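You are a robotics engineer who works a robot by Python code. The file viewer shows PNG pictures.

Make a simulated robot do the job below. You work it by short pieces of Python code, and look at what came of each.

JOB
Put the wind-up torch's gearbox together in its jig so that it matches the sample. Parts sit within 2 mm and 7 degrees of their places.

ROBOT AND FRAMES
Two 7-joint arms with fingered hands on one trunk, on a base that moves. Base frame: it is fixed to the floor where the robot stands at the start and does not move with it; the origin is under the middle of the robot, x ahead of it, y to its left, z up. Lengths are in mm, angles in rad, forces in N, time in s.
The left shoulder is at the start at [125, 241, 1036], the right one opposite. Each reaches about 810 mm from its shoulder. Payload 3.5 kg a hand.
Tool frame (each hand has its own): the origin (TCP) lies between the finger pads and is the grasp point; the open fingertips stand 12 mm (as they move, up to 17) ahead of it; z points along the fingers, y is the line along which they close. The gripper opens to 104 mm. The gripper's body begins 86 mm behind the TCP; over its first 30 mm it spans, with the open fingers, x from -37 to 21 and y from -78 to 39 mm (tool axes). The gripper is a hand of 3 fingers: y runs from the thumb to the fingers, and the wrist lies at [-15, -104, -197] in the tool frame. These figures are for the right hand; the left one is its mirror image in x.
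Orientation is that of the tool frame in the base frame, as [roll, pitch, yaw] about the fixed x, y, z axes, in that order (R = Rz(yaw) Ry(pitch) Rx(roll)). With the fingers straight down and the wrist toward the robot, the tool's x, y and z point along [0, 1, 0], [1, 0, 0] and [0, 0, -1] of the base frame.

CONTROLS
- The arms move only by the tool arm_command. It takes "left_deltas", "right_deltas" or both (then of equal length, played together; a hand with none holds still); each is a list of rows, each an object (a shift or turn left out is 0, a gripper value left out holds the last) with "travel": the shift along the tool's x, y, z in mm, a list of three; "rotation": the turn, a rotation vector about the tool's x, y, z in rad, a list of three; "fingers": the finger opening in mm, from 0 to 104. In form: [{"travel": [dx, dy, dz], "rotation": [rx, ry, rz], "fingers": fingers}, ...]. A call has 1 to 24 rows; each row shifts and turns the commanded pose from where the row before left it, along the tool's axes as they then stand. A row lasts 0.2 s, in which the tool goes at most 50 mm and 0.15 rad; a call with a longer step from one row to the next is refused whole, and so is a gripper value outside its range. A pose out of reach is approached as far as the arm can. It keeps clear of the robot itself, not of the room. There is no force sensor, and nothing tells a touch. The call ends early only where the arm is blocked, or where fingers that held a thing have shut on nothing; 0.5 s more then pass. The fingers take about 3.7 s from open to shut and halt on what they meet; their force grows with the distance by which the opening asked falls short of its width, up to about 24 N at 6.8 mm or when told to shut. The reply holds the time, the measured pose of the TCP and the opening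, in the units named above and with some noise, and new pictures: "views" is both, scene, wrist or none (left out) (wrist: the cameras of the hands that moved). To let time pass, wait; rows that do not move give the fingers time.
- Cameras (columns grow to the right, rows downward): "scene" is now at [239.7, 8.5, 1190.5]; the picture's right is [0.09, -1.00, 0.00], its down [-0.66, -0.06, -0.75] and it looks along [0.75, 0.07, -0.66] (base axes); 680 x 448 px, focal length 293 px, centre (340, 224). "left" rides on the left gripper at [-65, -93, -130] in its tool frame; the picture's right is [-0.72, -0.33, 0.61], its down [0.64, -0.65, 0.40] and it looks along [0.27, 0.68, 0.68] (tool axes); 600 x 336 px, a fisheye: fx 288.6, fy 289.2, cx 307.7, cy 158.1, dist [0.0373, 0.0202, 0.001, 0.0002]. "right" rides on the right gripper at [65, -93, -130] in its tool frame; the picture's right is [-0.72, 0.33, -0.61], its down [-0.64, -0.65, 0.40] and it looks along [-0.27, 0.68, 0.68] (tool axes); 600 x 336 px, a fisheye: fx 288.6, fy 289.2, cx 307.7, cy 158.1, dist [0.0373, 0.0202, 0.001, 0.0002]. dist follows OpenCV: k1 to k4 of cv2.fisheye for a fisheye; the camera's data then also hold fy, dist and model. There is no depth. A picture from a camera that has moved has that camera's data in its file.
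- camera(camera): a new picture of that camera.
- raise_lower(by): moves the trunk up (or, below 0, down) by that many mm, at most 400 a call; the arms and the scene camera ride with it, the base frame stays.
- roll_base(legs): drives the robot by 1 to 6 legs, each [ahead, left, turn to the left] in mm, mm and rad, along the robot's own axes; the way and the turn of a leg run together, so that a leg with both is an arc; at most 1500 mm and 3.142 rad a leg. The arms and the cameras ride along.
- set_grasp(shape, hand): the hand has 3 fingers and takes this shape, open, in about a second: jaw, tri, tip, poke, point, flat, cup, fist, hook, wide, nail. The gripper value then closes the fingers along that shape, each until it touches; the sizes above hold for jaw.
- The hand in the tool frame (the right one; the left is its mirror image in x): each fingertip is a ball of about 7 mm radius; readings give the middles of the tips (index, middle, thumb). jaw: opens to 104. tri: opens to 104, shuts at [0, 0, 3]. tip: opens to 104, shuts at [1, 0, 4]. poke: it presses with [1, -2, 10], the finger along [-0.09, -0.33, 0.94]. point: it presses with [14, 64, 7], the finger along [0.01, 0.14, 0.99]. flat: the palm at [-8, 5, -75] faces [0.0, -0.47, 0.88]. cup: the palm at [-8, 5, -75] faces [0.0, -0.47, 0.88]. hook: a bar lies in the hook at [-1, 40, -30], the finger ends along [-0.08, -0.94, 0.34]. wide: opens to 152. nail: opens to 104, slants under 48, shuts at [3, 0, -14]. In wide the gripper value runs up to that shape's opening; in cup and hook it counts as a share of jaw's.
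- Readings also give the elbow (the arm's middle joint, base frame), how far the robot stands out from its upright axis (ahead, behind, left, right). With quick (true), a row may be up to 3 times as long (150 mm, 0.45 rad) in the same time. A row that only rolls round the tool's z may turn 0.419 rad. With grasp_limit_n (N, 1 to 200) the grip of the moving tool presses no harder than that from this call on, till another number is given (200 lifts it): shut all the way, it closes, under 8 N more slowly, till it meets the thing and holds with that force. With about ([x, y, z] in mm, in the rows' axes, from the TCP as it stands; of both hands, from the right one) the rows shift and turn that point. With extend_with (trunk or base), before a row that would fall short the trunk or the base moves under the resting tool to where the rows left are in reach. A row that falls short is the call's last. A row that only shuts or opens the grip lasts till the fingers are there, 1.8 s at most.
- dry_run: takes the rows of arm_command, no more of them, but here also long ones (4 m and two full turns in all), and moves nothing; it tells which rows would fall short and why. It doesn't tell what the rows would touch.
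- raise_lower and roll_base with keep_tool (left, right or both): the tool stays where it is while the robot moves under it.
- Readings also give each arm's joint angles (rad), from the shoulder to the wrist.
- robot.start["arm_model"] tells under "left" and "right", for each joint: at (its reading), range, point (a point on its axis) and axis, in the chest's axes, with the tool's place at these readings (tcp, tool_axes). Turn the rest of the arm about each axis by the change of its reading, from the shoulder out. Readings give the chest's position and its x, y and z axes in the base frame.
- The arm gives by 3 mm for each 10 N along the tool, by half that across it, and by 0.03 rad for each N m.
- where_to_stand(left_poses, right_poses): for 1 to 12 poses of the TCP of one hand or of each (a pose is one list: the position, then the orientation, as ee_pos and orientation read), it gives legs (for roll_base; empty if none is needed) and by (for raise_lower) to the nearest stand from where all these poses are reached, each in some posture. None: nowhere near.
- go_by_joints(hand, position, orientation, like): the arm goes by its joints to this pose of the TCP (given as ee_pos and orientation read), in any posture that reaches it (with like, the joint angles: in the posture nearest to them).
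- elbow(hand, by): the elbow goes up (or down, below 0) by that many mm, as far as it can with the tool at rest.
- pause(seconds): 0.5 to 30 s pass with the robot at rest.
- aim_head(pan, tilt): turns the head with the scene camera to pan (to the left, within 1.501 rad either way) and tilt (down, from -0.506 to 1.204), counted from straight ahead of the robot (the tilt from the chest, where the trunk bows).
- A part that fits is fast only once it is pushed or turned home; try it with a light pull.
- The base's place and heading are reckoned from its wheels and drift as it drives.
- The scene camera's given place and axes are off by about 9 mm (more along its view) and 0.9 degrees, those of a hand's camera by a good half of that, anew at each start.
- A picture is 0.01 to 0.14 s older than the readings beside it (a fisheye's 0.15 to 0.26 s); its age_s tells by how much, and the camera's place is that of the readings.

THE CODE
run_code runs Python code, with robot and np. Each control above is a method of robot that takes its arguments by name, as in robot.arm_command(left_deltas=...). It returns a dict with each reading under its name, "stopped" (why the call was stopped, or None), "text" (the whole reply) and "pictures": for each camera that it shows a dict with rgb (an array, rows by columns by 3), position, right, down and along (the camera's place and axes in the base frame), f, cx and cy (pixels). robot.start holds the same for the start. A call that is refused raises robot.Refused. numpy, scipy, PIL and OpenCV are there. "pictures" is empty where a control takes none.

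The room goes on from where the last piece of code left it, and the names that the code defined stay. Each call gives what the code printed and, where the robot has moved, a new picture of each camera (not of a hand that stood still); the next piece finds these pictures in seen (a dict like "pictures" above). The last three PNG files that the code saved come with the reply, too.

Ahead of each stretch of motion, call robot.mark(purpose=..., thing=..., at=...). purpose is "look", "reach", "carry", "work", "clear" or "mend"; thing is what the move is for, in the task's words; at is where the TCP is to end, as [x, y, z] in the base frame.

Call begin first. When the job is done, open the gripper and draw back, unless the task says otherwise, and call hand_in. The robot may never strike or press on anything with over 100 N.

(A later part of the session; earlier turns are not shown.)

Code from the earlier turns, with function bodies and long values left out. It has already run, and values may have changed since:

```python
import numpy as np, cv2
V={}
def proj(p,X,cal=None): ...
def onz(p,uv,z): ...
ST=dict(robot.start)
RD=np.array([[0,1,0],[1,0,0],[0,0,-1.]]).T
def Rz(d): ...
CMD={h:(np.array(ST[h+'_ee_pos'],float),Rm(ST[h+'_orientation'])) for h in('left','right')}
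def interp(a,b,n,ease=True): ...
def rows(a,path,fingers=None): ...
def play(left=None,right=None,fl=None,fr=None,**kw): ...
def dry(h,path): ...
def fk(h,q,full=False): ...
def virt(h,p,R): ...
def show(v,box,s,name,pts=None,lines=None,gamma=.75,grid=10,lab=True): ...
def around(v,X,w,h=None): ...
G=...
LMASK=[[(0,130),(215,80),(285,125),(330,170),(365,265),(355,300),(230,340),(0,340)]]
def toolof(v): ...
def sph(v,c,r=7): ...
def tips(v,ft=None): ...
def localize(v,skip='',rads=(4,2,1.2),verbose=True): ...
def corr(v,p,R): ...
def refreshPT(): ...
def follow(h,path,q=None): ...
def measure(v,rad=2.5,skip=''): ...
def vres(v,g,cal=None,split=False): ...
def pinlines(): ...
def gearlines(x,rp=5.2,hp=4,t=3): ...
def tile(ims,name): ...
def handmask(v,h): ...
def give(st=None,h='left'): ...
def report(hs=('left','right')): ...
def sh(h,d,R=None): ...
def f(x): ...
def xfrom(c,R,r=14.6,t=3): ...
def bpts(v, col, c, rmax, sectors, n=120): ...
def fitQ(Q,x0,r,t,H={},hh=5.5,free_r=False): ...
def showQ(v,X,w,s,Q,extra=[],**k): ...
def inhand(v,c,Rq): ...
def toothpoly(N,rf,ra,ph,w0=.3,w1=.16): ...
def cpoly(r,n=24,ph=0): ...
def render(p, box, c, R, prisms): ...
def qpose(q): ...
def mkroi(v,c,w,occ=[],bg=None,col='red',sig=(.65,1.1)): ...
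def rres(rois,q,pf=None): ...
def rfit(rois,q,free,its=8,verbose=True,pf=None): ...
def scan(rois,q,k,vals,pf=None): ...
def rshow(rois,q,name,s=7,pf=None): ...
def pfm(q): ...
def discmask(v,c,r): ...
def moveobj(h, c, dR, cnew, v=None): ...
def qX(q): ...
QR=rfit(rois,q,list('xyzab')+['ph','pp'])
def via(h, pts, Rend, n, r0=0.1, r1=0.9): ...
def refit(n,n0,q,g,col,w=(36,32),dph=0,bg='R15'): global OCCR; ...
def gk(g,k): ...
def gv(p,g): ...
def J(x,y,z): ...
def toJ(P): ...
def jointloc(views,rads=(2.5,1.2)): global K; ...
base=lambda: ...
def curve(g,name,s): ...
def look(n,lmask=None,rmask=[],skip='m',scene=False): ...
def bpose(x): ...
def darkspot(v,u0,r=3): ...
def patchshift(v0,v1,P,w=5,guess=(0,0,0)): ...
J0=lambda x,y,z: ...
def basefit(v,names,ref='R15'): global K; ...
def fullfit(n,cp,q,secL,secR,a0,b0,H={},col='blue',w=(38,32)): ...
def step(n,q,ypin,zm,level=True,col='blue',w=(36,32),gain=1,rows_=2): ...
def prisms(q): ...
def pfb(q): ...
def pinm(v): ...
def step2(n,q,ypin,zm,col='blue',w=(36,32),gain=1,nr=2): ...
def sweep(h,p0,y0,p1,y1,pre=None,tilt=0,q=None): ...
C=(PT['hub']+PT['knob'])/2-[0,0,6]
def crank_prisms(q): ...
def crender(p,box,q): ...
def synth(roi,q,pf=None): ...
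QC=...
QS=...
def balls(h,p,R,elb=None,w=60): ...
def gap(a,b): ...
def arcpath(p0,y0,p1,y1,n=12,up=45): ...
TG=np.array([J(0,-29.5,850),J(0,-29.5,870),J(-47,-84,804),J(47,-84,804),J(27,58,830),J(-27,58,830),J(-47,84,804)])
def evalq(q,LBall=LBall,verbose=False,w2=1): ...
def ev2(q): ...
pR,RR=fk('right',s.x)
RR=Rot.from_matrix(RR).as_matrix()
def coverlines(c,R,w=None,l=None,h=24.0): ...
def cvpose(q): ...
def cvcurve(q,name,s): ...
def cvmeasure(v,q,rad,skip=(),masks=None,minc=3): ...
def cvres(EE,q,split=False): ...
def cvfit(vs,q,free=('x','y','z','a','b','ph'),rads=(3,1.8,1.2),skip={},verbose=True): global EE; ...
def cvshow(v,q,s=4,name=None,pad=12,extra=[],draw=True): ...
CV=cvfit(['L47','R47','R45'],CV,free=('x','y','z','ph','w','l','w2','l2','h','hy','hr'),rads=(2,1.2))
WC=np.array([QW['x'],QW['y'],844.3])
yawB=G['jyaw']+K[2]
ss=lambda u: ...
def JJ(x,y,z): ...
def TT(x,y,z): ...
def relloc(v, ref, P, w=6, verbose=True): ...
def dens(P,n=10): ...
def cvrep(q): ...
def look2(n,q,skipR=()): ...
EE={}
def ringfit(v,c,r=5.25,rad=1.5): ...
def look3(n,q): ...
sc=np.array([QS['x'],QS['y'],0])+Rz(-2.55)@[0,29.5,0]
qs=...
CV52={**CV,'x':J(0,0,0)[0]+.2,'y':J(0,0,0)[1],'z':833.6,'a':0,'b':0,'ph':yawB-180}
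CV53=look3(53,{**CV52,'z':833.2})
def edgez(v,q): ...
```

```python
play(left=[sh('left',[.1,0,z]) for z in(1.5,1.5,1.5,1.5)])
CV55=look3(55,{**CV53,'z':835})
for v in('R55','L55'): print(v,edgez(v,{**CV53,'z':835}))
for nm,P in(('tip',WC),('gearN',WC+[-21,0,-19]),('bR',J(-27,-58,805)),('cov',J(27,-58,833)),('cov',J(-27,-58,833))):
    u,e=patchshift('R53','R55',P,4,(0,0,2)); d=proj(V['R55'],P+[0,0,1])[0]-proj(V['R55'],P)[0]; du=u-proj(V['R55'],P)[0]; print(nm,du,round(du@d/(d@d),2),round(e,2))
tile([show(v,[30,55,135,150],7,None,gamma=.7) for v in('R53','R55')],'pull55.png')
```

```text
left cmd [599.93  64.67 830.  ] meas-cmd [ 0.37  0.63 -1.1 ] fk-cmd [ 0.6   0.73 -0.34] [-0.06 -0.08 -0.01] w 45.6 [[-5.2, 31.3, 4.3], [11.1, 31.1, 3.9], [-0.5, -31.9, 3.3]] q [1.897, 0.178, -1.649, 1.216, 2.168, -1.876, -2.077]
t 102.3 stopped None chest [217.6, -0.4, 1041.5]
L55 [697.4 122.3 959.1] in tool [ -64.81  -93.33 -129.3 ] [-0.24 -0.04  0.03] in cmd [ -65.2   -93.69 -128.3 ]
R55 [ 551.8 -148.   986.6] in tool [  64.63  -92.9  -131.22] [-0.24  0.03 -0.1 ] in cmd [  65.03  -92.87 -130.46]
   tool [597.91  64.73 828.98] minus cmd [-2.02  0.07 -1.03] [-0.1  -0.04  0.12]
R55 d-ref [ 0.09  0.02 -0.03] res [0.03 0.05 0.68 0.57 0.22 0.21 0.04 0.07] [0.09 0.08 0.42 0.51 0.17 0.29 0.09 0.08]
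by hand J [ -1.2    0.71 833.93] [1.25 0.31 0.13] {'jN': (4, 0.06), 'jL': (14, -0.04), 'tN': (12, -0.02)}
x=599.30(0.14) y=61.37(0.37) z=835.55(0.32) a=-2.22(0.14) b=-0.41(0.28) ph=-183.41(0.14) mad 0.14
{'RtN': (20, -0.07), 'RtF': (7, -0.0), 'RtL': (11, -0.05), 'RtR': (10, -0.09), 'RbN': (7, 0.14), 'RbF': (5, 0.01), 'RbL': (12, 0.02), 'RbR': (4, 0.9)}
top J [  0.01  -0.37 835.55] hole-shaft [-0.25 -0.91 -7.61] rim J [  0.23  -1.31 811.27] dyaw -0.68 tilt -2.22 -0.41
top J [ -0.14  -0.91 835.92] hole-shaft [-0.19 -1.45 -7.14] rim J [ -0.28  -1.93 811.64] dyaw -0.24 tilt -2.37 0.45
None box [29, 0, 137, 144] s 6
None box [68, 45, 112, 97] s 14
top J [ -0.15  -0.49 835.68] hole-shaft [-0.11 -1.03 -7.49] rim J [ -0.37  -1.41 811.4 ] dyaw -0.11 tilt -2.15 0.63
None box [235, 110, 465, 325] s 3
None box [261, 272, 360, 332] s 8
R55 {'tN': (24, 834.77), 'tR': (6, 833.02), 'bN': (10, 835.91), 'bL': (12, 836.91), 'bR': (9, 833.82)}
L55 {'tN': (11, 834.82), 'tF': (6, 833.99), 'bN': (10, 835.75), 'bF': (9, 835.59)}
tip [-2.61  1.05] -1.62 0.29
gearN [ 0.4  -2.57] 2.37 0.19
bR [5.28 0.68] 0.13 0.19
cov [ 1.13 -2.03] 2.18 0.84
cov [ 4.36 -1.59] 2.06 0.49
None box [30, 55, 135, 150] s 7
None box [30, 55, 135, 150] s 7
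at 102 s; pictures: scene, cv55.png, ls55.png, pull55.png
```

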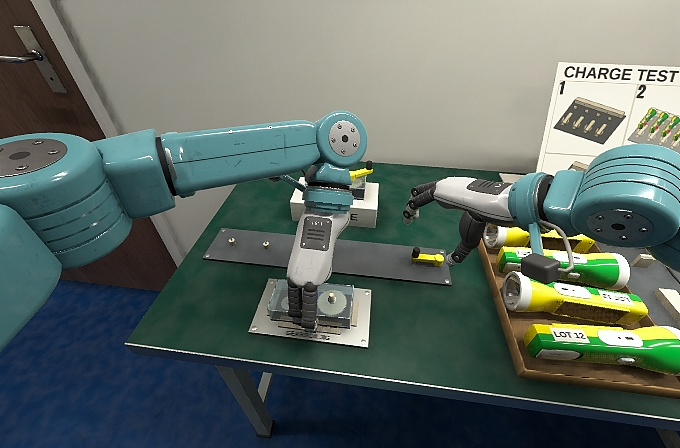

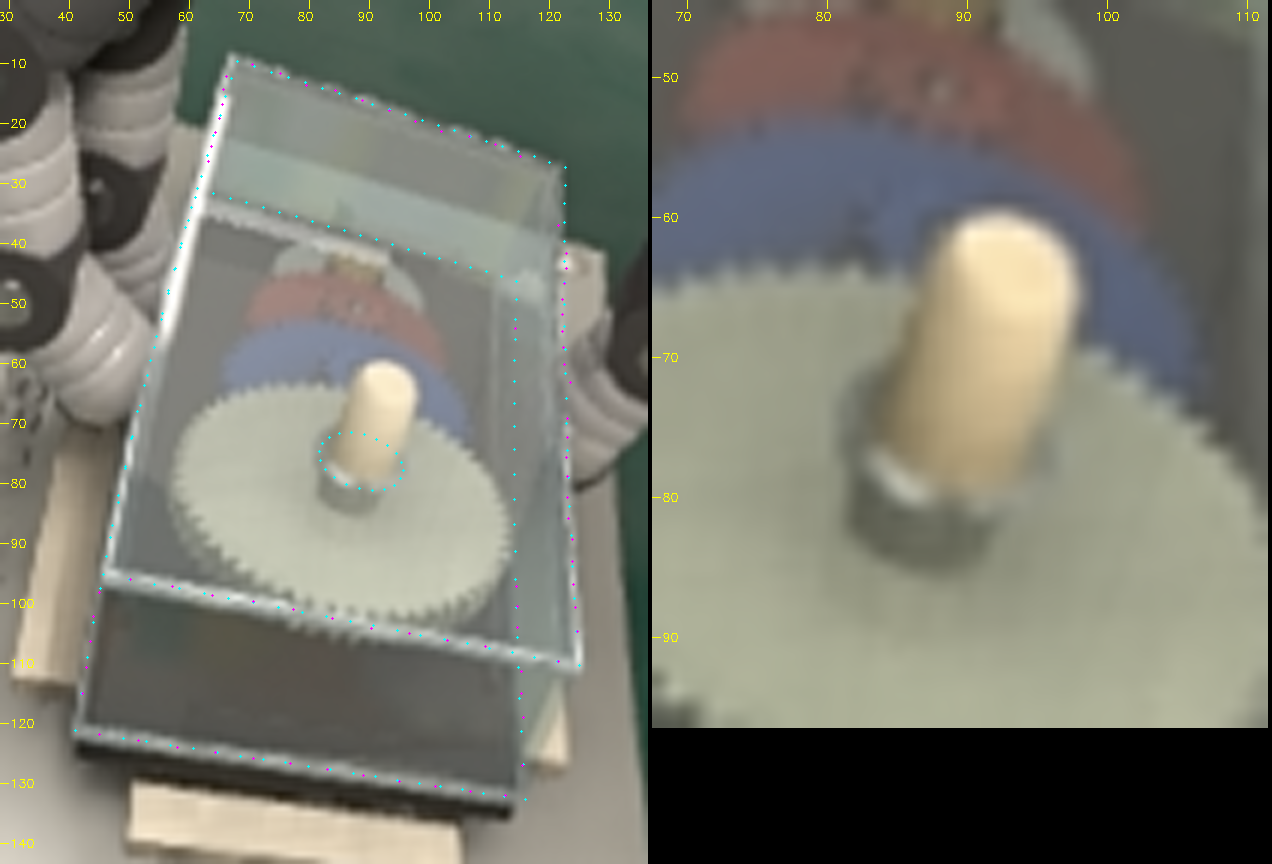

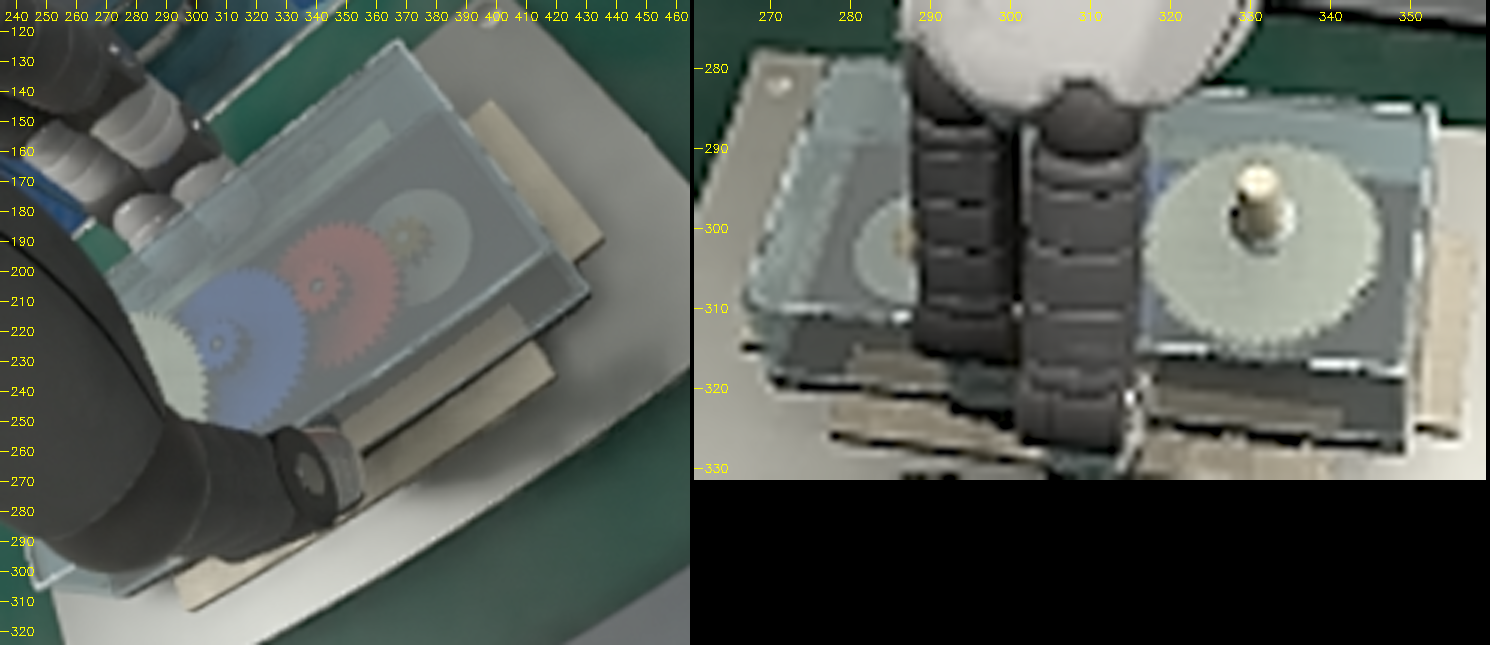

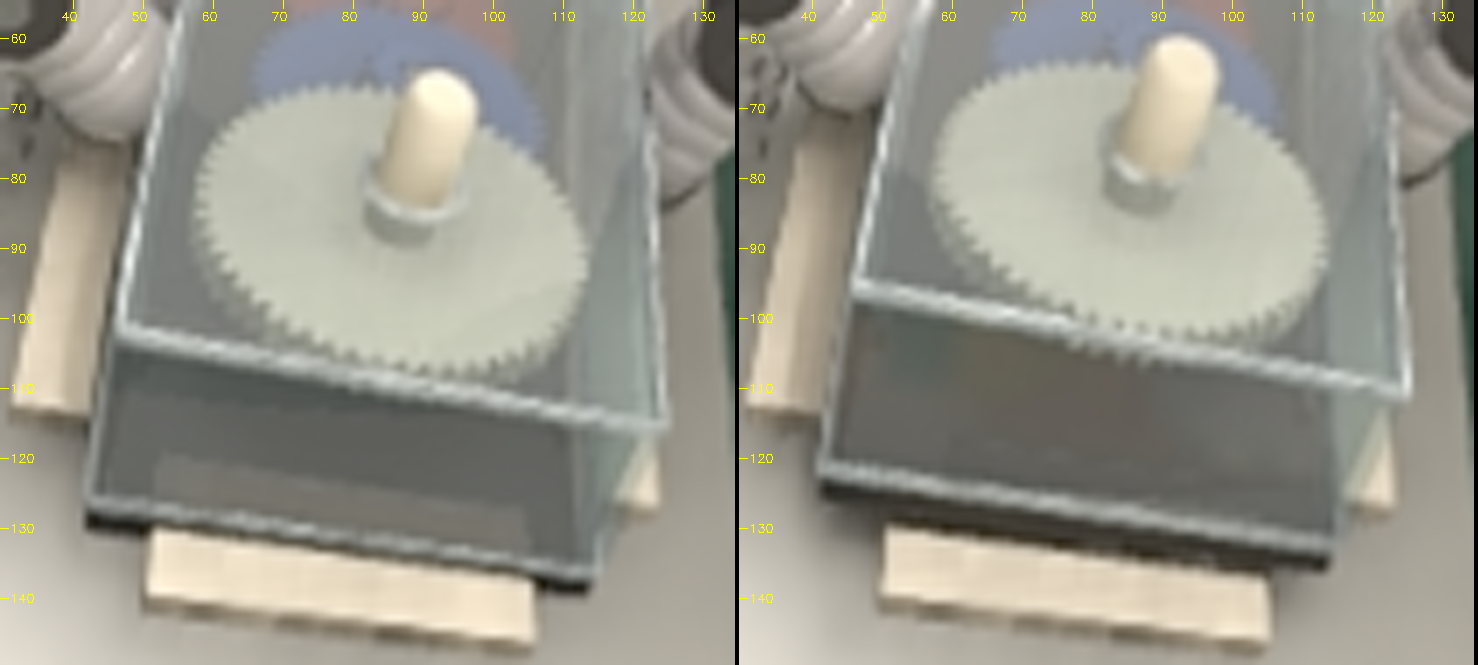

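```python
robot.mark(purpose='work',thing='cover',at=[float(x) for x in CMD['left'][0]-[0,0,4.6]])
r=play(left=[sh('left',[-.1,0,-z]) for z in(1.5,3.2,4.6,4.6)])
e=fk('left',ST['left_joint angles'])[0][2]; print(e)
if e<827.3:
    robot.mark(purpose='clear',thing='cover',at=[float(x) for x in CMD['left'][0]+[0,0,45]])
    play(left=[CMD['left']]*2,fl=[68,68])
CV56=look3(56,CV53)
for v in('R56','L56'): print(v,edgez(v,{**CV53,'z':833}))
tile([show(v,[30,55,135,150],7,None,gamma=.7) for v in('R53','R56')],'pull56.png')
```

```text
left cmd [599.83  64.67 825.4 ] meas-cmd [ 1.17 -0.17  2.2 ] fk-cmd [ 0.21 -0.08  1.24] [-0.07 -0.08 -0.1 ] w 45.6 [[-5.2, 31.3, 4.3], [11.1, 31.1, 3.9], [-0.5, -31.9, 3.3]] q [1.89, 0.176, -1.649, 1.215, 2.162, -1.873, -2.079]
t 103.4 stopped None chest [217.3, -0.5, 1041.6]
826.6479429798048
left cmd [599.83  64.67 825.4 ] meas-cmd [0.87 0.33 0.2 ] fk-cmd [ 0.6   1.02 -0.74] [ 0.08 -0.02 -0.04] w 68.1 [[-5.8, 40.6, 4.5], [11.3, 40.8, 3.7], [-0.3, -41.9, 2.1]] q [1.887, 0.176, -1.651, 1.213, 2.159, -1.873, -2.08]
t 104.8 stopped None chest [217.5, -0.2, 1041.5]
L56 [696.5 122.9 955.8] in tool [ -65.52  -91.86 -129.43] [-0.21 -0.01 -0.25] in cmd [ -65.79  -92.85 -129.58]
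R56 [ 551.6 -148.   986.9] in tool [  64.19  -92.95 -131.37] [-0.13 -0.07  0.07] in cmd [  65.17  -92.92 -130.79]
   tool [597.83  64.36 824.42] minus cmd [-2.   -0.31 -0.98] [ 0.03 -0.05  0.23]
R56 d-ref [ 0.1   0.05 -0.12] res [0.05 0.02 0.4  0.67 0.15 0.03 0.06 0.07] [0.14 0.04 0.29 0.57 0.17 0.09 0.11 0.09]
by hand J [ -1.26   0.32 829.37] [1.38 0.3  0.23] {'jN': (4, 0.07), 'jL': (14, -0.07), 'bN': (3, 0.95), 'bL': (4, 0.28), 'tN': (11, -0.1)}
x=599.37(0.14) y=60.96(0.39) z=833.38(0.36) a=0.28(0.12) b=-0.39(0.28) ph=-183.30(0.12) mad 0.15
{'RtN': (21, 0.11), 'RtF': (6, -0.11), 'RtL': (11, 0.14), 'RbN': (8, -0.12), 'RbF': (4, 0.01), 'RbL': (12, 0.01), 'RbR': (10, -0.05), 'Rh': (10, -0.29)}
top J [  0.09  -0.78 833.38] hole-shaft [ -0.12  -1.34 -11.08] rim J [  0.25  -0.66 809.08] dyaw -0.56 tilt 0.28 -0.39
top J [  0.03  -1.48 833.97] hole-shaft [ -0.16  -2.04 -10.42] rim J [ -0.    -1.4  809.67] dyaw -0.46 tilt 0.18 0.07
None box [28, 0, 135, 148] s 6
None box [68, 45, 112, 97] s 14
top J [  0.02  -1.42 833.95] hole-shaft [ -0.15  -1.98 -10.44] rim J [  0.01  -1.35 809.65] dyaw -0.43 tilt 0.18 0.03
None box [235, 110, 465, 325] s 3
None box [262, 271, 360, 334] s 8
R56 {'tN': (24, 832.01), 'tL': (11, 832.82), 'tR': (4, 831.89), 'bN': (8, 832.72), 'bL': (12, 832.85), 'bR': (10, 832.96), 'h': (10, 833.12)}
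L56 {'tN': (11, 833.78), 'tF': (6, 833.3), 'bN': (10, 834.81), 'bF': (14, 834.36)}
None box [30, 55, 135, 150] s 7
None box [30, 55, 135, 150] s 7
at 105 s; pictures: scene, left, cv56.png, ls56.png, pull56.png
```

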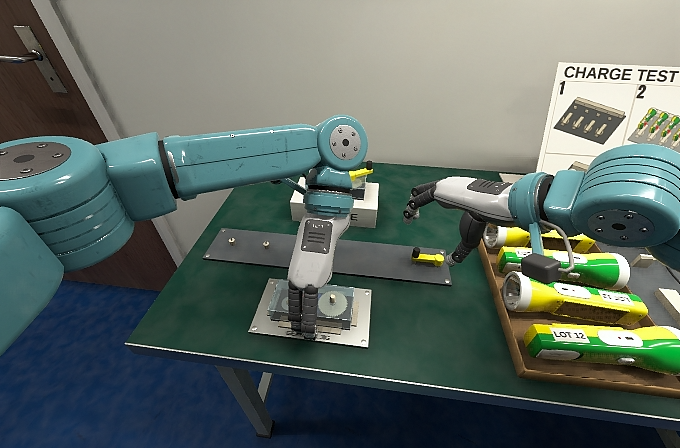

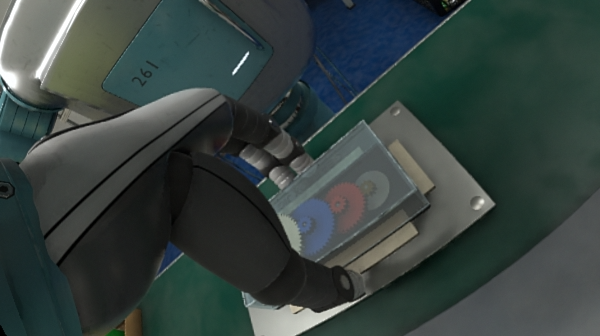

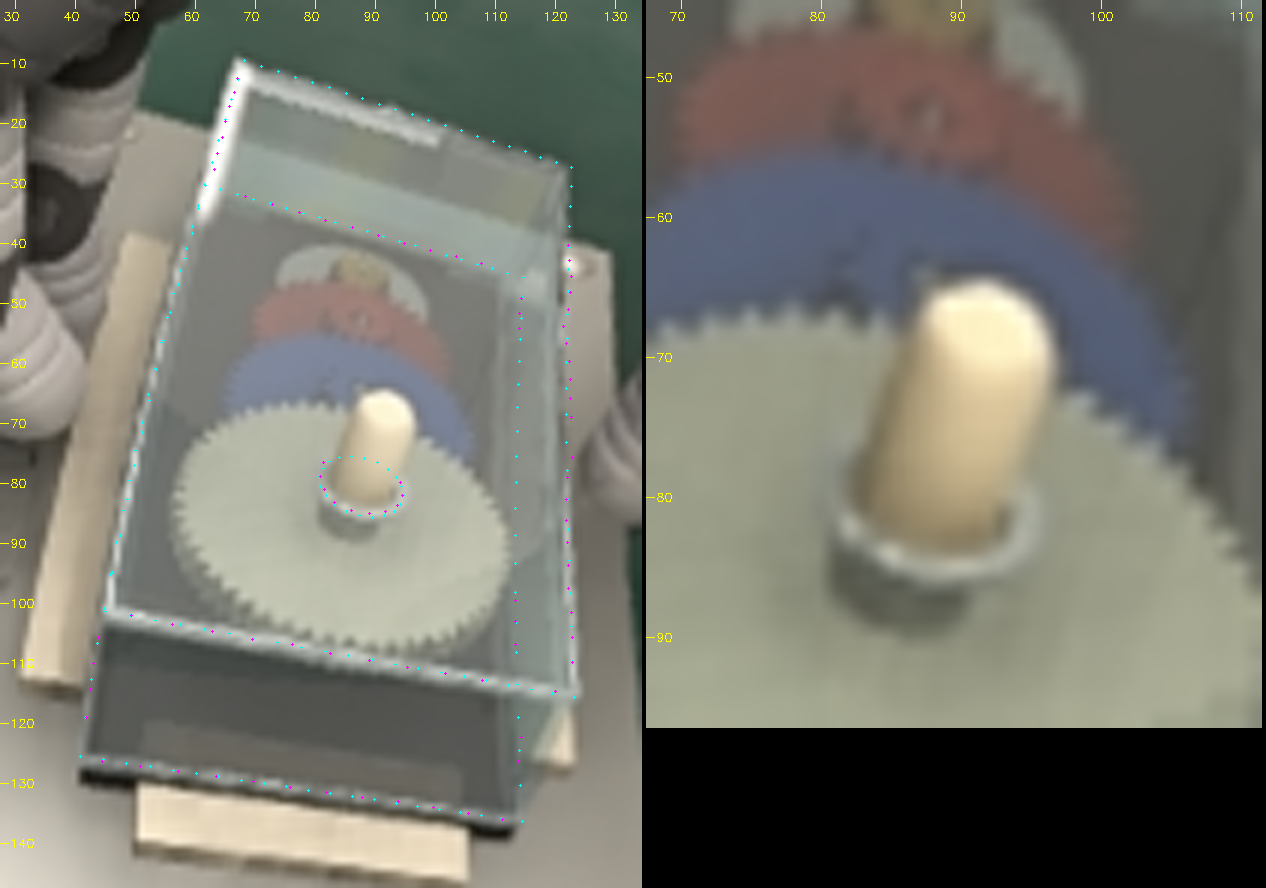

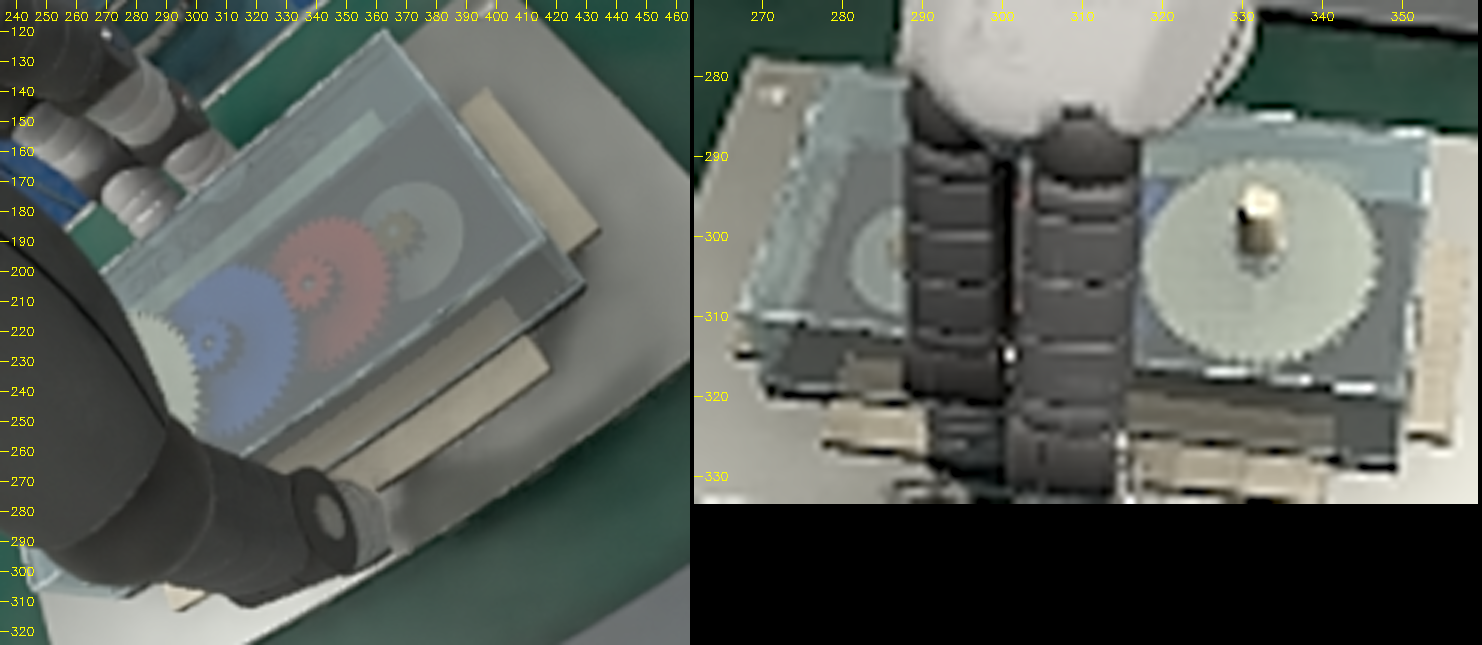

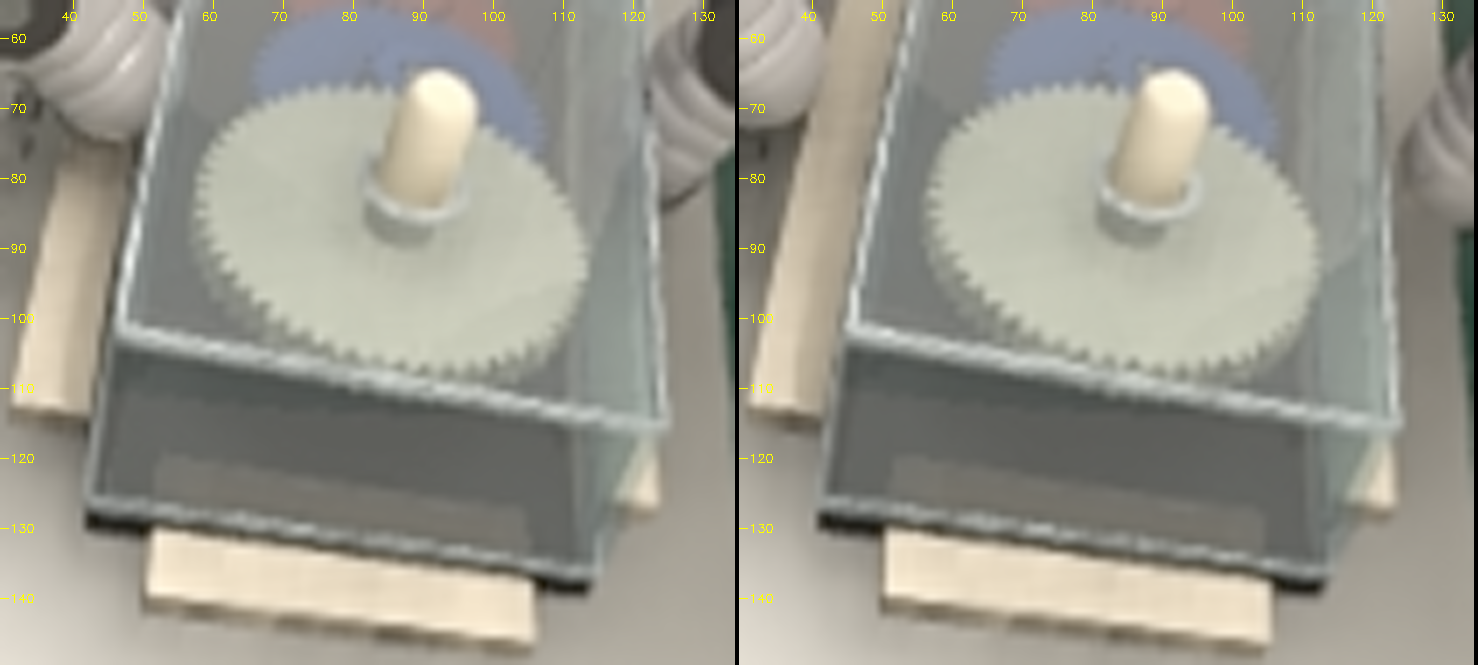

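```python
ims=[]
for v,src in(('L47','L47'),('R47','L47')):
    T=tips(src)
    for i in(2,0): ims.append(show(v,around(v,T[i],26 if v[0]=='L' else 19),8 if v[0]=='L' else 11,None,pts={'':T[i]},lines=[sph(v,T[i],7)],gamma=.9))
tile(ims,'tips47.png')
ims=[]
for v,src in(('L10','L10'),('R10','L10'),('R20','L20')):
    T=tips(src); c=T.mean(0)
    ims.append(show(v,around(v,c,42),7,None,lines=[sph(v,t,7) for t in T],gamma=.9))
tile(ims,'tips10.png')
vs=['L47','L40','L31','L6','L9','R1','S1','S50']
for it in range(2):
    RO=[mkroi(v,C,50 if v=='L47' else 36 if v[0]=='L' else 24,col='yellow') for v in vs]
    QC=rfit(RO,{**QC,'H':13} if not it else QC,['x','y','z','ph','R','w','H','L','d0','d1','kr','kd','kh'],5)
def cranklines(q):
    c,R=qpose(q); out=[]
    for poly,z0,z1,lab in crank_prisms(q):
        P=np.r_[poly,poly[:1]]
        for z in(z0,z1): out.append(np.c_[P,np.full(len(P),z)]@R.T+c)
    return out
tile([show('L47',[485,38,572,122],9,None,gamma=1),show('L47',[485,38,572,122],9,None,gamma=1,lines=cranklines(QC))],'crk47.png')
```

```text
None box [323, 261, 375, 313] s 8
None box [276, 136, 328, 188] s 8
None box [154, 66, 192, 104] s 11
None box [235, 90, 273, 128] s 11
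None box [271, 172, 355, 256] s 7
None box [83, 35, 167, 119] s 7
None box [55, 62, 139, 146] s 7
x=705.20(0.02) y=-138.29(0.03) z=823.05(0.03) ph=87.29(0.05) R=7.94(0.02) w=5.94(0.02) H=11.94(0.09) L=45.65(0.06) d0=1.25(0.03) d1=7.64(0.07) kr=5.78(0.02) kd=39.93(0.04) kh=14.99(0.08) rms 6.231 J [ 115.31 -194.76  823.05]
x=705.20(0.02) y=-138.29(0.03) z=823.05(0.03) ph=87.29(0.05) R=7.94(0.02) w=5.94(0.02) H=11.94(0.09) L=45.65(0.06) d0=1.25(0.03) d1=7.64(0.07) kr=5.78(0.02) kd=39.93(0.04) kh=14.99(0.08) rms 6.2 J [ 115.31 -194.76  823.05]
None box [485, 38, 572, 122] s 9
None box [485, 38, 572, 122] s 9
at 105 s; pictures: tips47.png, tips10.png, crk47.png
```

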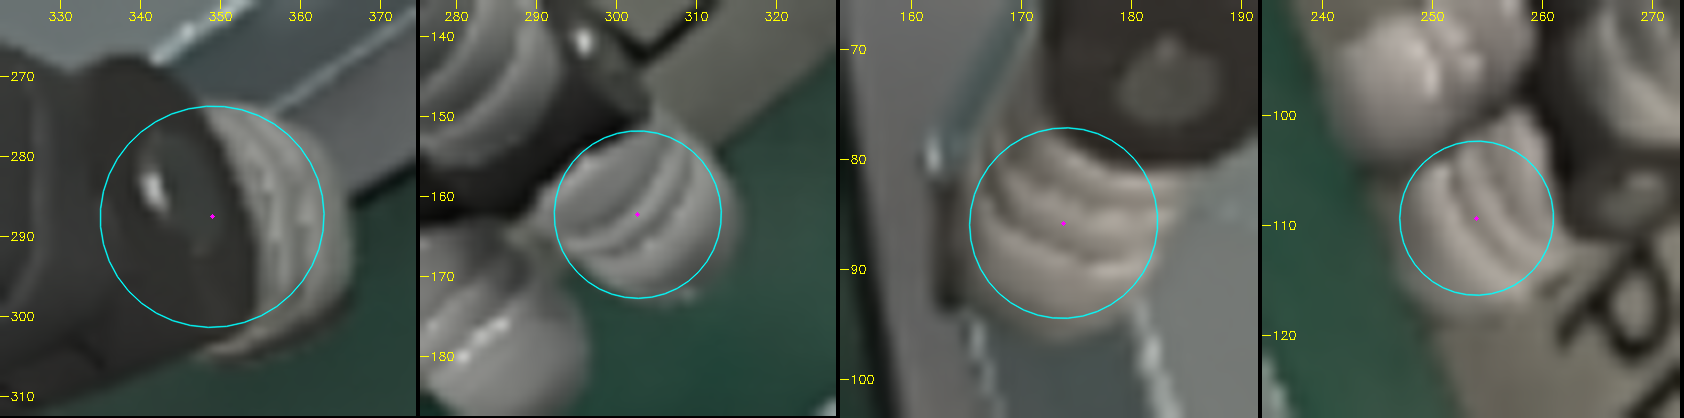

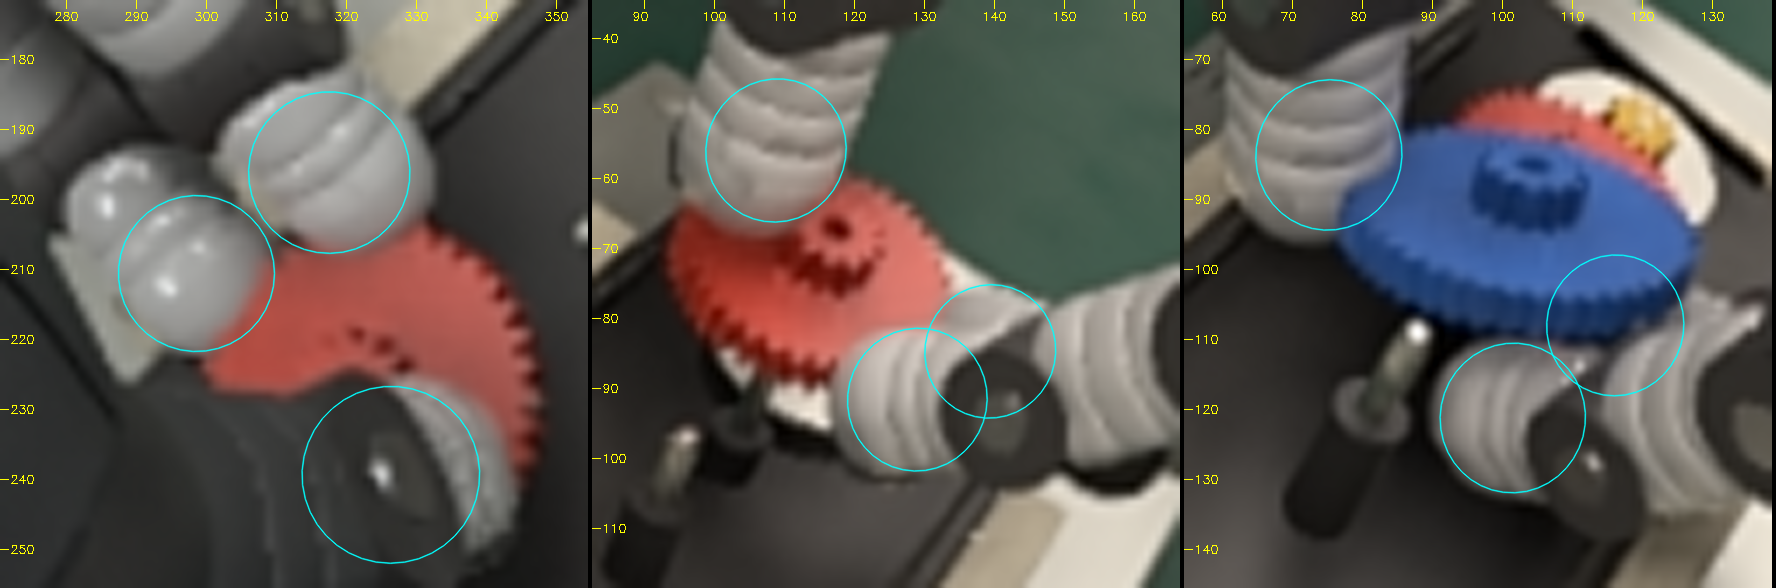

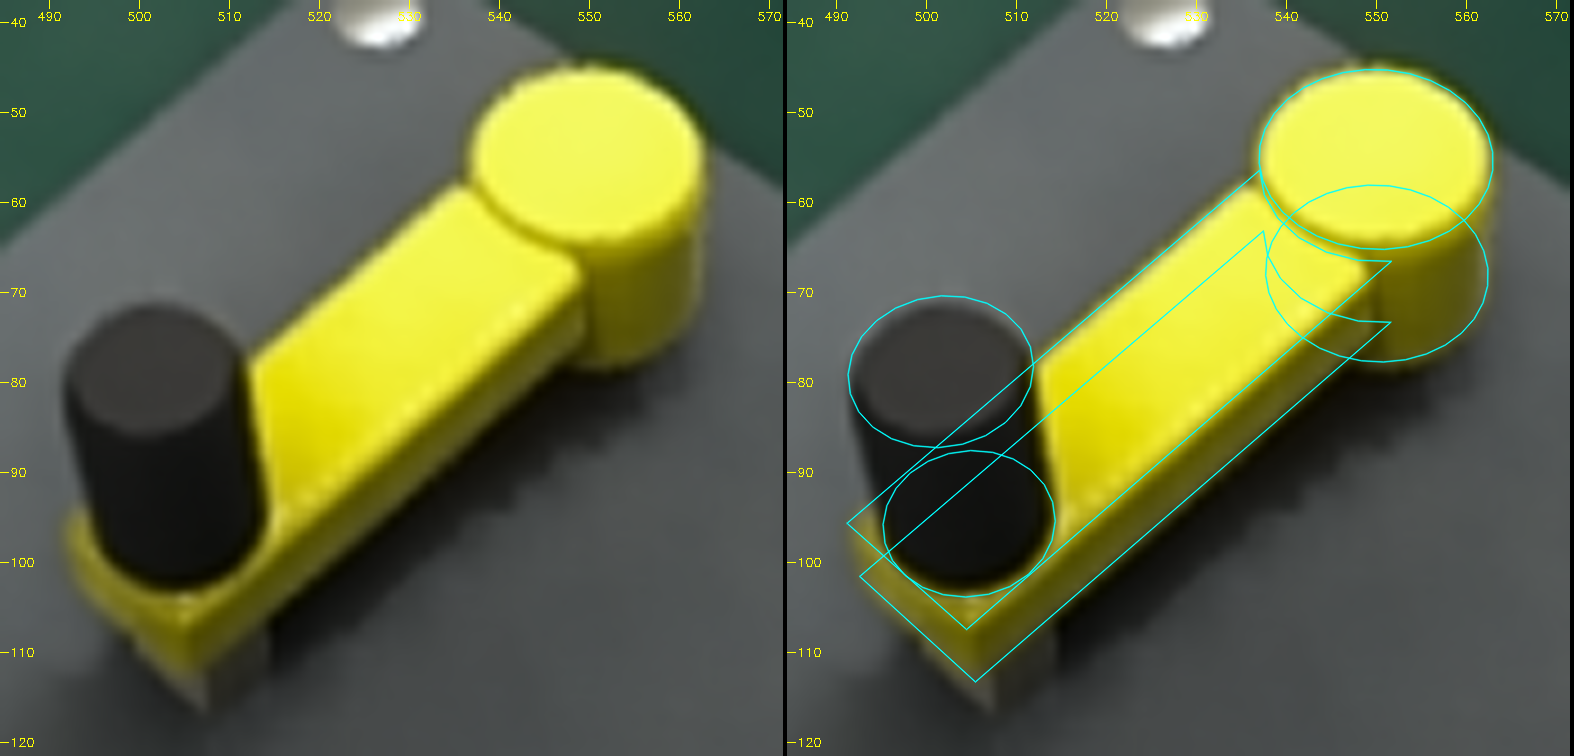

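```python
QC['H']=12.8
RK=Rz(QC['ph']-90)@RD; hubt=np.array([-7,-.6,.6]); pK=qpose(QC)[0]-RK@hubt; print(pK)
a=CMD['left']; Rv=Rz(yawB-180)@RD
lift=interp(a,(a[0]+[0,0,27],Rv),3)
dth=np.array([4,7]+[8.5]*19+[6,3,0]); k=np.cumsum(dth)/dth.sum(); p0=lift[-1][0]; lp=[]
for i in range(1,25):
    up=np.sin(min(1,i/5)*np.pi/2); m=ss((i-2)/20.); dn=ss((i-19)/5.)
    p=p0+(pK-p0)*[m,m,0]; p[2]=p0[2]+24*up-(p0[2]+24-(pK[2]+21))*dn
    lp.append((p,Rz((QC['ph']-90-(yawB-180))*k[i-1])@Rv))
rp=via('right',[(CMD['right'][0]+pR)/2+[0,0,8],pR],RR,10,0,1); rp+=[rp[-1]]*14
ol=follow('left',lp); orr=follow('right',rp)
for i in range(24): print(lp[i][0].round(),rp[i][0].round(),gap(balls('left',*lp[i],ol[i][2][3]),balls('right',*rp[i],orr[i][2][3],74)).round(),orr[i][2][3].round())
print(dry('left',lift[-1:]+lp[1:-1]+[(pK,RK)])); print(dry('right',rp))
```

```text
[ 706.13 -131.33  823.65]
[600.  65. 860.] [ 688. -113.  891.] 92.0 [ 437. -462.  987.]
[600.  65. 867.] [ 688. -123.  895.] 113.0 [ 432. -468.  990.]
[601.  63. 872.] [ 688. -136.  901.] 137.0 [ 425. -474.  994.]
[603.  59. 875.] [ 689. -151.  906.] 156.0 [ 417. -481.  998.]
[606.  53. 876.] [ 689. -168.  911.] 169.0 [ 408. -488. 1001.]
[611.  44. 876.] [ 689. -185.  914.] 176.0 [ 399. -495. 1003.]
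[616.  34. 876.] [ 689. -201.  916.] 174.0 [ 390. -500. 1006.]
[623.  22. 876.] [ 689. -215.  917.] 169.0 [ 383. -504. 1007.]
[630.   9. 876.] [ 689. -226.  918.] 158.0 [ 378. -507. 1008.]
[637.  -4. 876.] [ 689. -232.  918.] 141.0 [ 376. -508. 1009.]
[645. -19. 876.] [ 689. -232.  918.] 120.0 [ 376. -508. 1009.]
[653. -33. 876.] [ 689. -232.  918.] 99.0 [ 376. -508. 1009.]
[661. -48. 876.] [ 689. -232.  918.] 80.0 [ 376. -508. 1009.]
[669. -62. 876.] [ 689. -232.  918.] 64.0 [ 376. -508. 1009.]
[676. -76. 876.] [ 689. -232.  918.] 50.0 [ 376. -508. 1009.]
[683. -89. 876.] [ 689. -232.  918.] 40.0 [ 376. -508. 1009.]
[ 690. -101.  876.] [ 689. -232.  918.] 31.0 [ 376. -508. 1009.]
[ 695. -111.  876.] [ 689. -232.  918.] 26.0 [ 376. -508. 1009.]
[ 700. -119.  876.] [ 689. -232.  918.] 21.0 [ 376. -508. 1009.]
[ 703. -126.  873.] [ 689. -232.  918.] 19.0 [ 376. -508. 1009.]
[ 705. -130.  865.] [ 689. -232.  918.] 21.0 [ 376. -508. 1009.]
[ 706. -131.  856.] [ 689. -232.  918.] 25.0 [ 376. -508. 1009.]
[ 706. -131.  848.] [ 689. -232.  918.] 29.0 [ 376. -508. 1009.]
[ 706. -131.  845.] [ 689. -232.  918.] 29.0 [ 376. -508. 1009.]
left hand would fall short: row 21, 22, 23, 24 (row 21: the arm would meet the other arm; short by 4.0 mm and 0.07 rad; the last pose is in reach with the trunk moved by -100.0 mm; with extend_with the robot looks for a place from which the rows are in reach)
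left fingertips at the last pose, as now bent (base frame): [[746.0, -139.0, 819.0], [747.0, -122.0, 820.0], [664.0, -129.0, 820.0]]
every row is in reach
right fingertips at the last pose, as now bent (base frame): [[719.0, -202.0, 925.0], [730.0, -215.0, 923.0], [655.0, -256.0, 906.0]]
at 105 s; pictures: scene
```

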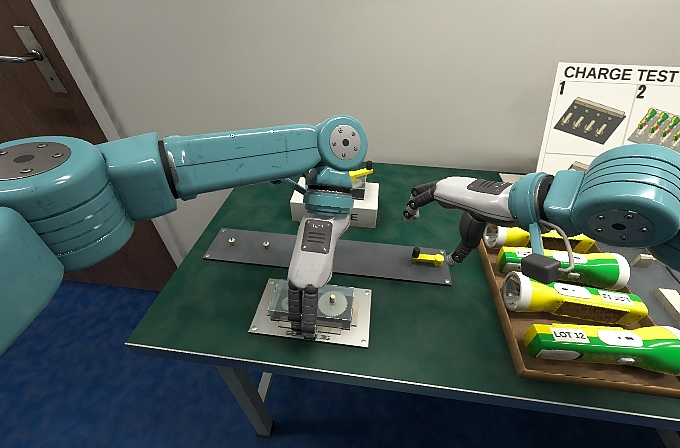

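```python
pR2=pR+[0,-22,2]
rp=via('right',[(CMD['right'][0]+pR2)/2+[0,0,8],pR2],RR,11,0,1); rp+=[rp[-1]]*13
orr=follow('right',rp)
print([gap(balls('left',*lp[i],ol[i][2][3],40),balls('right',*rp[i],orr[i][2][3],74)).round() for i in range(14,24)])
print(robot.dry_run(left_deltas=rows(CMD['left'],lift[-1:]+lp[1:-1]+[(pK,RK)]),right_deltas=rows(CMD['right'],rp))['text'])
print(proj(virt('right',pR2,RR),TG))
for nm,uv in(('sign low left',(527,222)),('torch',(600,290))): print(nm,onz(V['S46'],uv,800),onz(V['S46'],uv,850))
show('S56',[400,100,680,400],4,'s56r.png',pts={'f':[719,-224,927],'t':[655,-278,908],'fb':[719,-224,850],'tb':[655,-278,850]})
```

```text
[np.float64(78.0), np.float64(65.0), np.float64(55.0), np.float64(48.0), np.float64(43.0), np.float64(41.0), np.float64(43.0), np.float64(47.0), np.float64(49.0), np.float64(49.0)]
every row is in reach
left fingertips at the last pose, as now bent (base frame): [[746.0, -139.0, 819.0], [747.0, -122.0, 820.0], [664.0, -129.0, 820.0]]
right fingertips at the last pose, as now bent (base frame): [[719.0, -224.0, 927.0], [730.0, -237.0, 925.0], [655.0, -278.0, 907.0]]
[[ 66.25  30.19]
 [ 68.84  13.35]
 [ 16.    95.38]
 [104.42  96.91]
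 [ 86.92  13.93]
 [ 46.62   8.67]
 [ 32.04  16.11]]
sign low left [ 843.22 -345.72  800.  ] [ 781.66 -301.33  850.  ]
torch [ 678.95 -398.61  800.  ] [ 638.21 -347.52  850.  ]
s56r.png box [400, 100, 680, 400] s 4
at 105 s; pictures: scene, s56r.png
```

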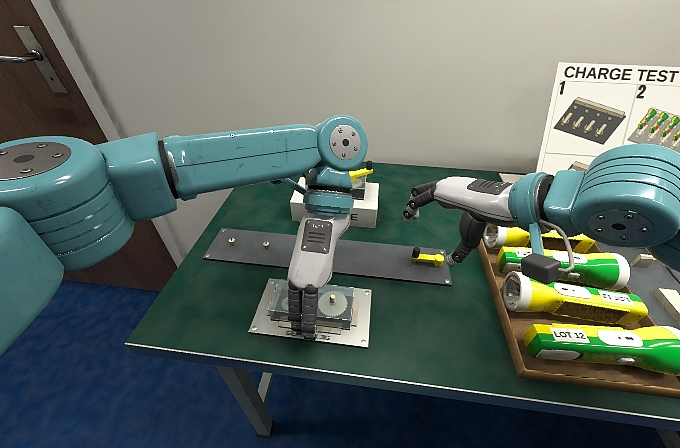

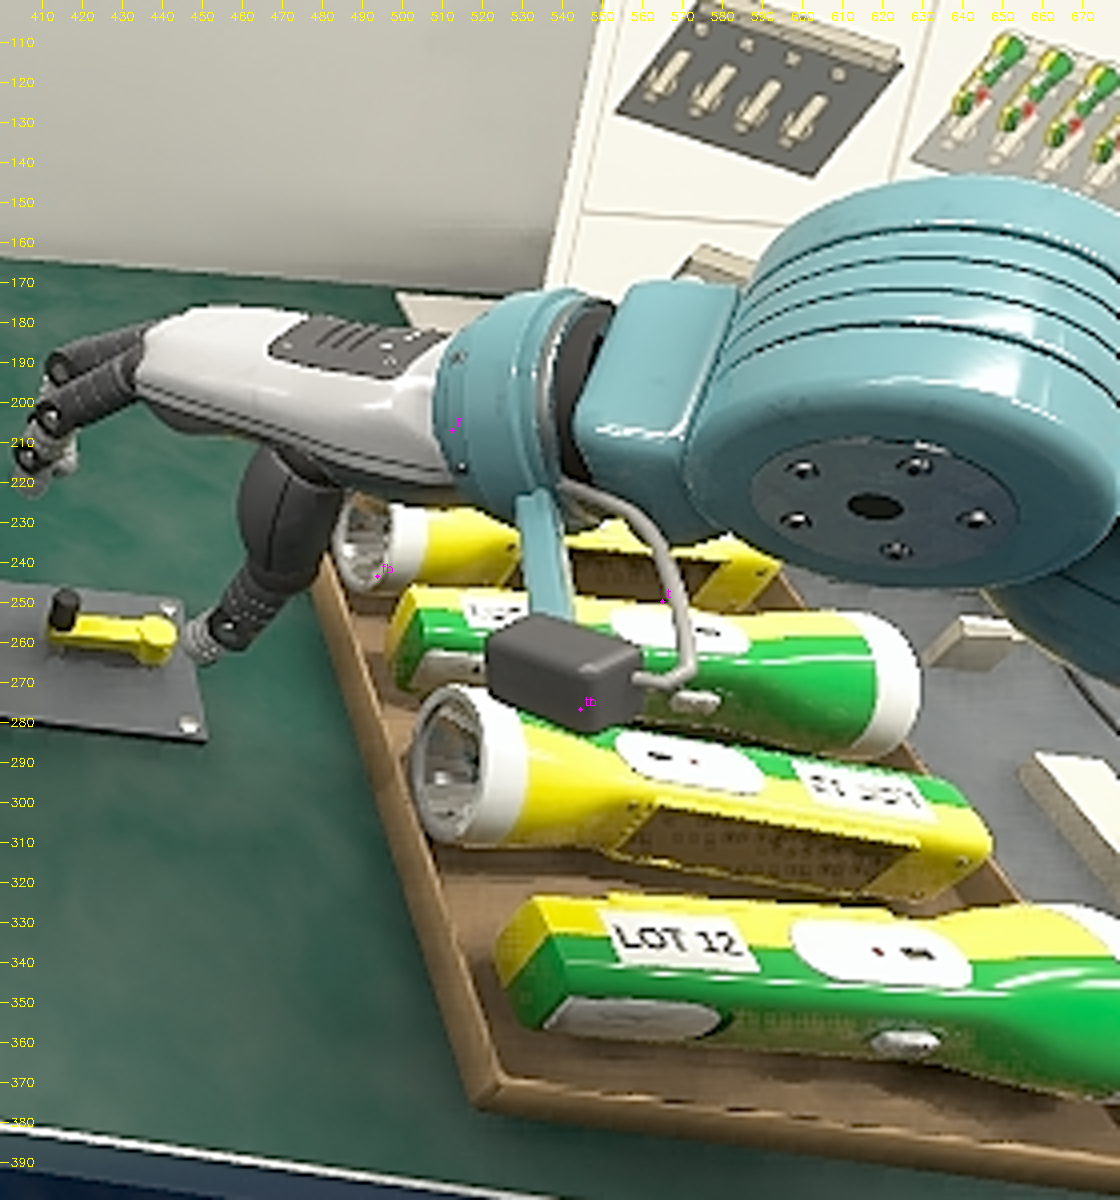

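```python
robot.mark(purpose='clear',thing='cover',at=[float(x) for x in lift[-1][0]])
r=play(left=lift); assert not r['stopped']
robot.mark(purpose='reach',thing='crank',at=[float(x) for x in pK])
play(left=lp,right=rp,fl=[68]*5+[64,60,56,52,48,44,40,36]+[36]*11)
ST.update(robot.pause(seconds=.5))
look(57,lmask=LMASK,skip='mchb',scene=True)
t,R=toolof('L57'); print('tool-cmd',t-CMD['left'][0],tips('L57'))
q=rfit([mkroi('L57',C,60,occ=[[(0,130),(215,80),(285,125),(320,170),(322,195),(295,215),(300,235),(345,235),(357,262),(340,285),(230,340),(0,340)]],col='yellow')],QC,['x','y'])
q=rfit([mkroi('R57',C,40,occ=handmask('R57','left')[1:],col='yellow')],QC,['x','y'])
tile([show('L57',around('L57',C,70),6,None,lines=cranklines(QC)),show('R57',around('R57',C,60),7,None,lines=cranklines(QC))],'k57.png')
```

```text
left cmd [599.83  64.67 852.4 ] meas-cmd [1.27 1.23 0.1 ] fk-cmd [-0.6   1.67 -0.08] [ 0.3   0.07 -0.01] w 68.1 [[-5.8, 40.6, 4.5], [11.3, 40.8, 3.7], [-0.3, -41.9, 2.1]] q [1.934, 0.194, -1.634, 1.23, 2.203, -1.892, -2.07]
t 105.8 stopped None chest [215.8, -0.9, 1042.7]
left cmd [ 706.13 -131.33  844.65] meas-cmd [ 0.77 -0.17  0.55] fk-cmd [ 0.17  0.05 -0.35] [-0.11  0.05 -0.22] w 36.3 [[-5.2, 24.4, 3.6], [11.4, 24.9, 4.6], [0.2, -26.1, 2.9]] q [2.047, -0.192, -1.789, 1.225, 1.171, -1.283, 1.48]
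right cmd [ 689.44 -254.05  920.  ] meas-cmd [-0.14  0.55  0.1 ] fk-cmd [-1.14  0.01  0.39] [ 0.05 -0.19 -0.04] w 74.3 [[6.3, 42.0, 4.9], [-10.8, 43.1, 3.2], [-0.3, -44.2, 3.0]] q [1.578, 1.211, -1.061, 1.878, 1.691, -0.944, 0.023]
t 111.0 stopped None chest [215.9, -1.0, 1043.1]
L57 [ 610.4 -190.6  973.8] in tool [ -64.23  -93.08 -128.58] [-0.07  0.06 -0.13] in cmd [ -63.74  -92.82 -129.15]
R57 [ 563.1 -289.7 1033.1] in tool [  65.85  -94.09 -129.34] [-0.01  0.07  0.05] in cmd [  66.86  -94.28 -129.1 ]
   tool [ 706.53 -131.09  844.82] minus cmd [0.4  0.24 0.18] [-0.15  0.09 -0.15]
   tool [ 688.57 -253.65  920.95] minus cmd [-0.87  0.4   0.95] [ 0.05 -0.25 -0.08]
mad [np.float64(0.02), np.float64(0.05)] [9, 47] [ 0.11 -0.    0.03] [ 0.49  0.02 -0.06]
tool-cmd [0.4  0.24 0.18] [[ 730.63 -137.51  841.21]
 [ 731.96 -120.96  840.16]
 [ 680.47 -129.59  841.96]]
x=705.46(0.02) y=-138.65(0.03) rms 4.705 J [ 115.59 -195.11  823.05]
x=705.29(0.02) y=-138.29(0.06) rms 4.891 J [ 115.4  -194.75  823.05]
None box [248, 170, 388, 310] s 6
None box [125, 83, 245, 203] s 7
at 112 s; pictures: scene, right, left, k57.png
```

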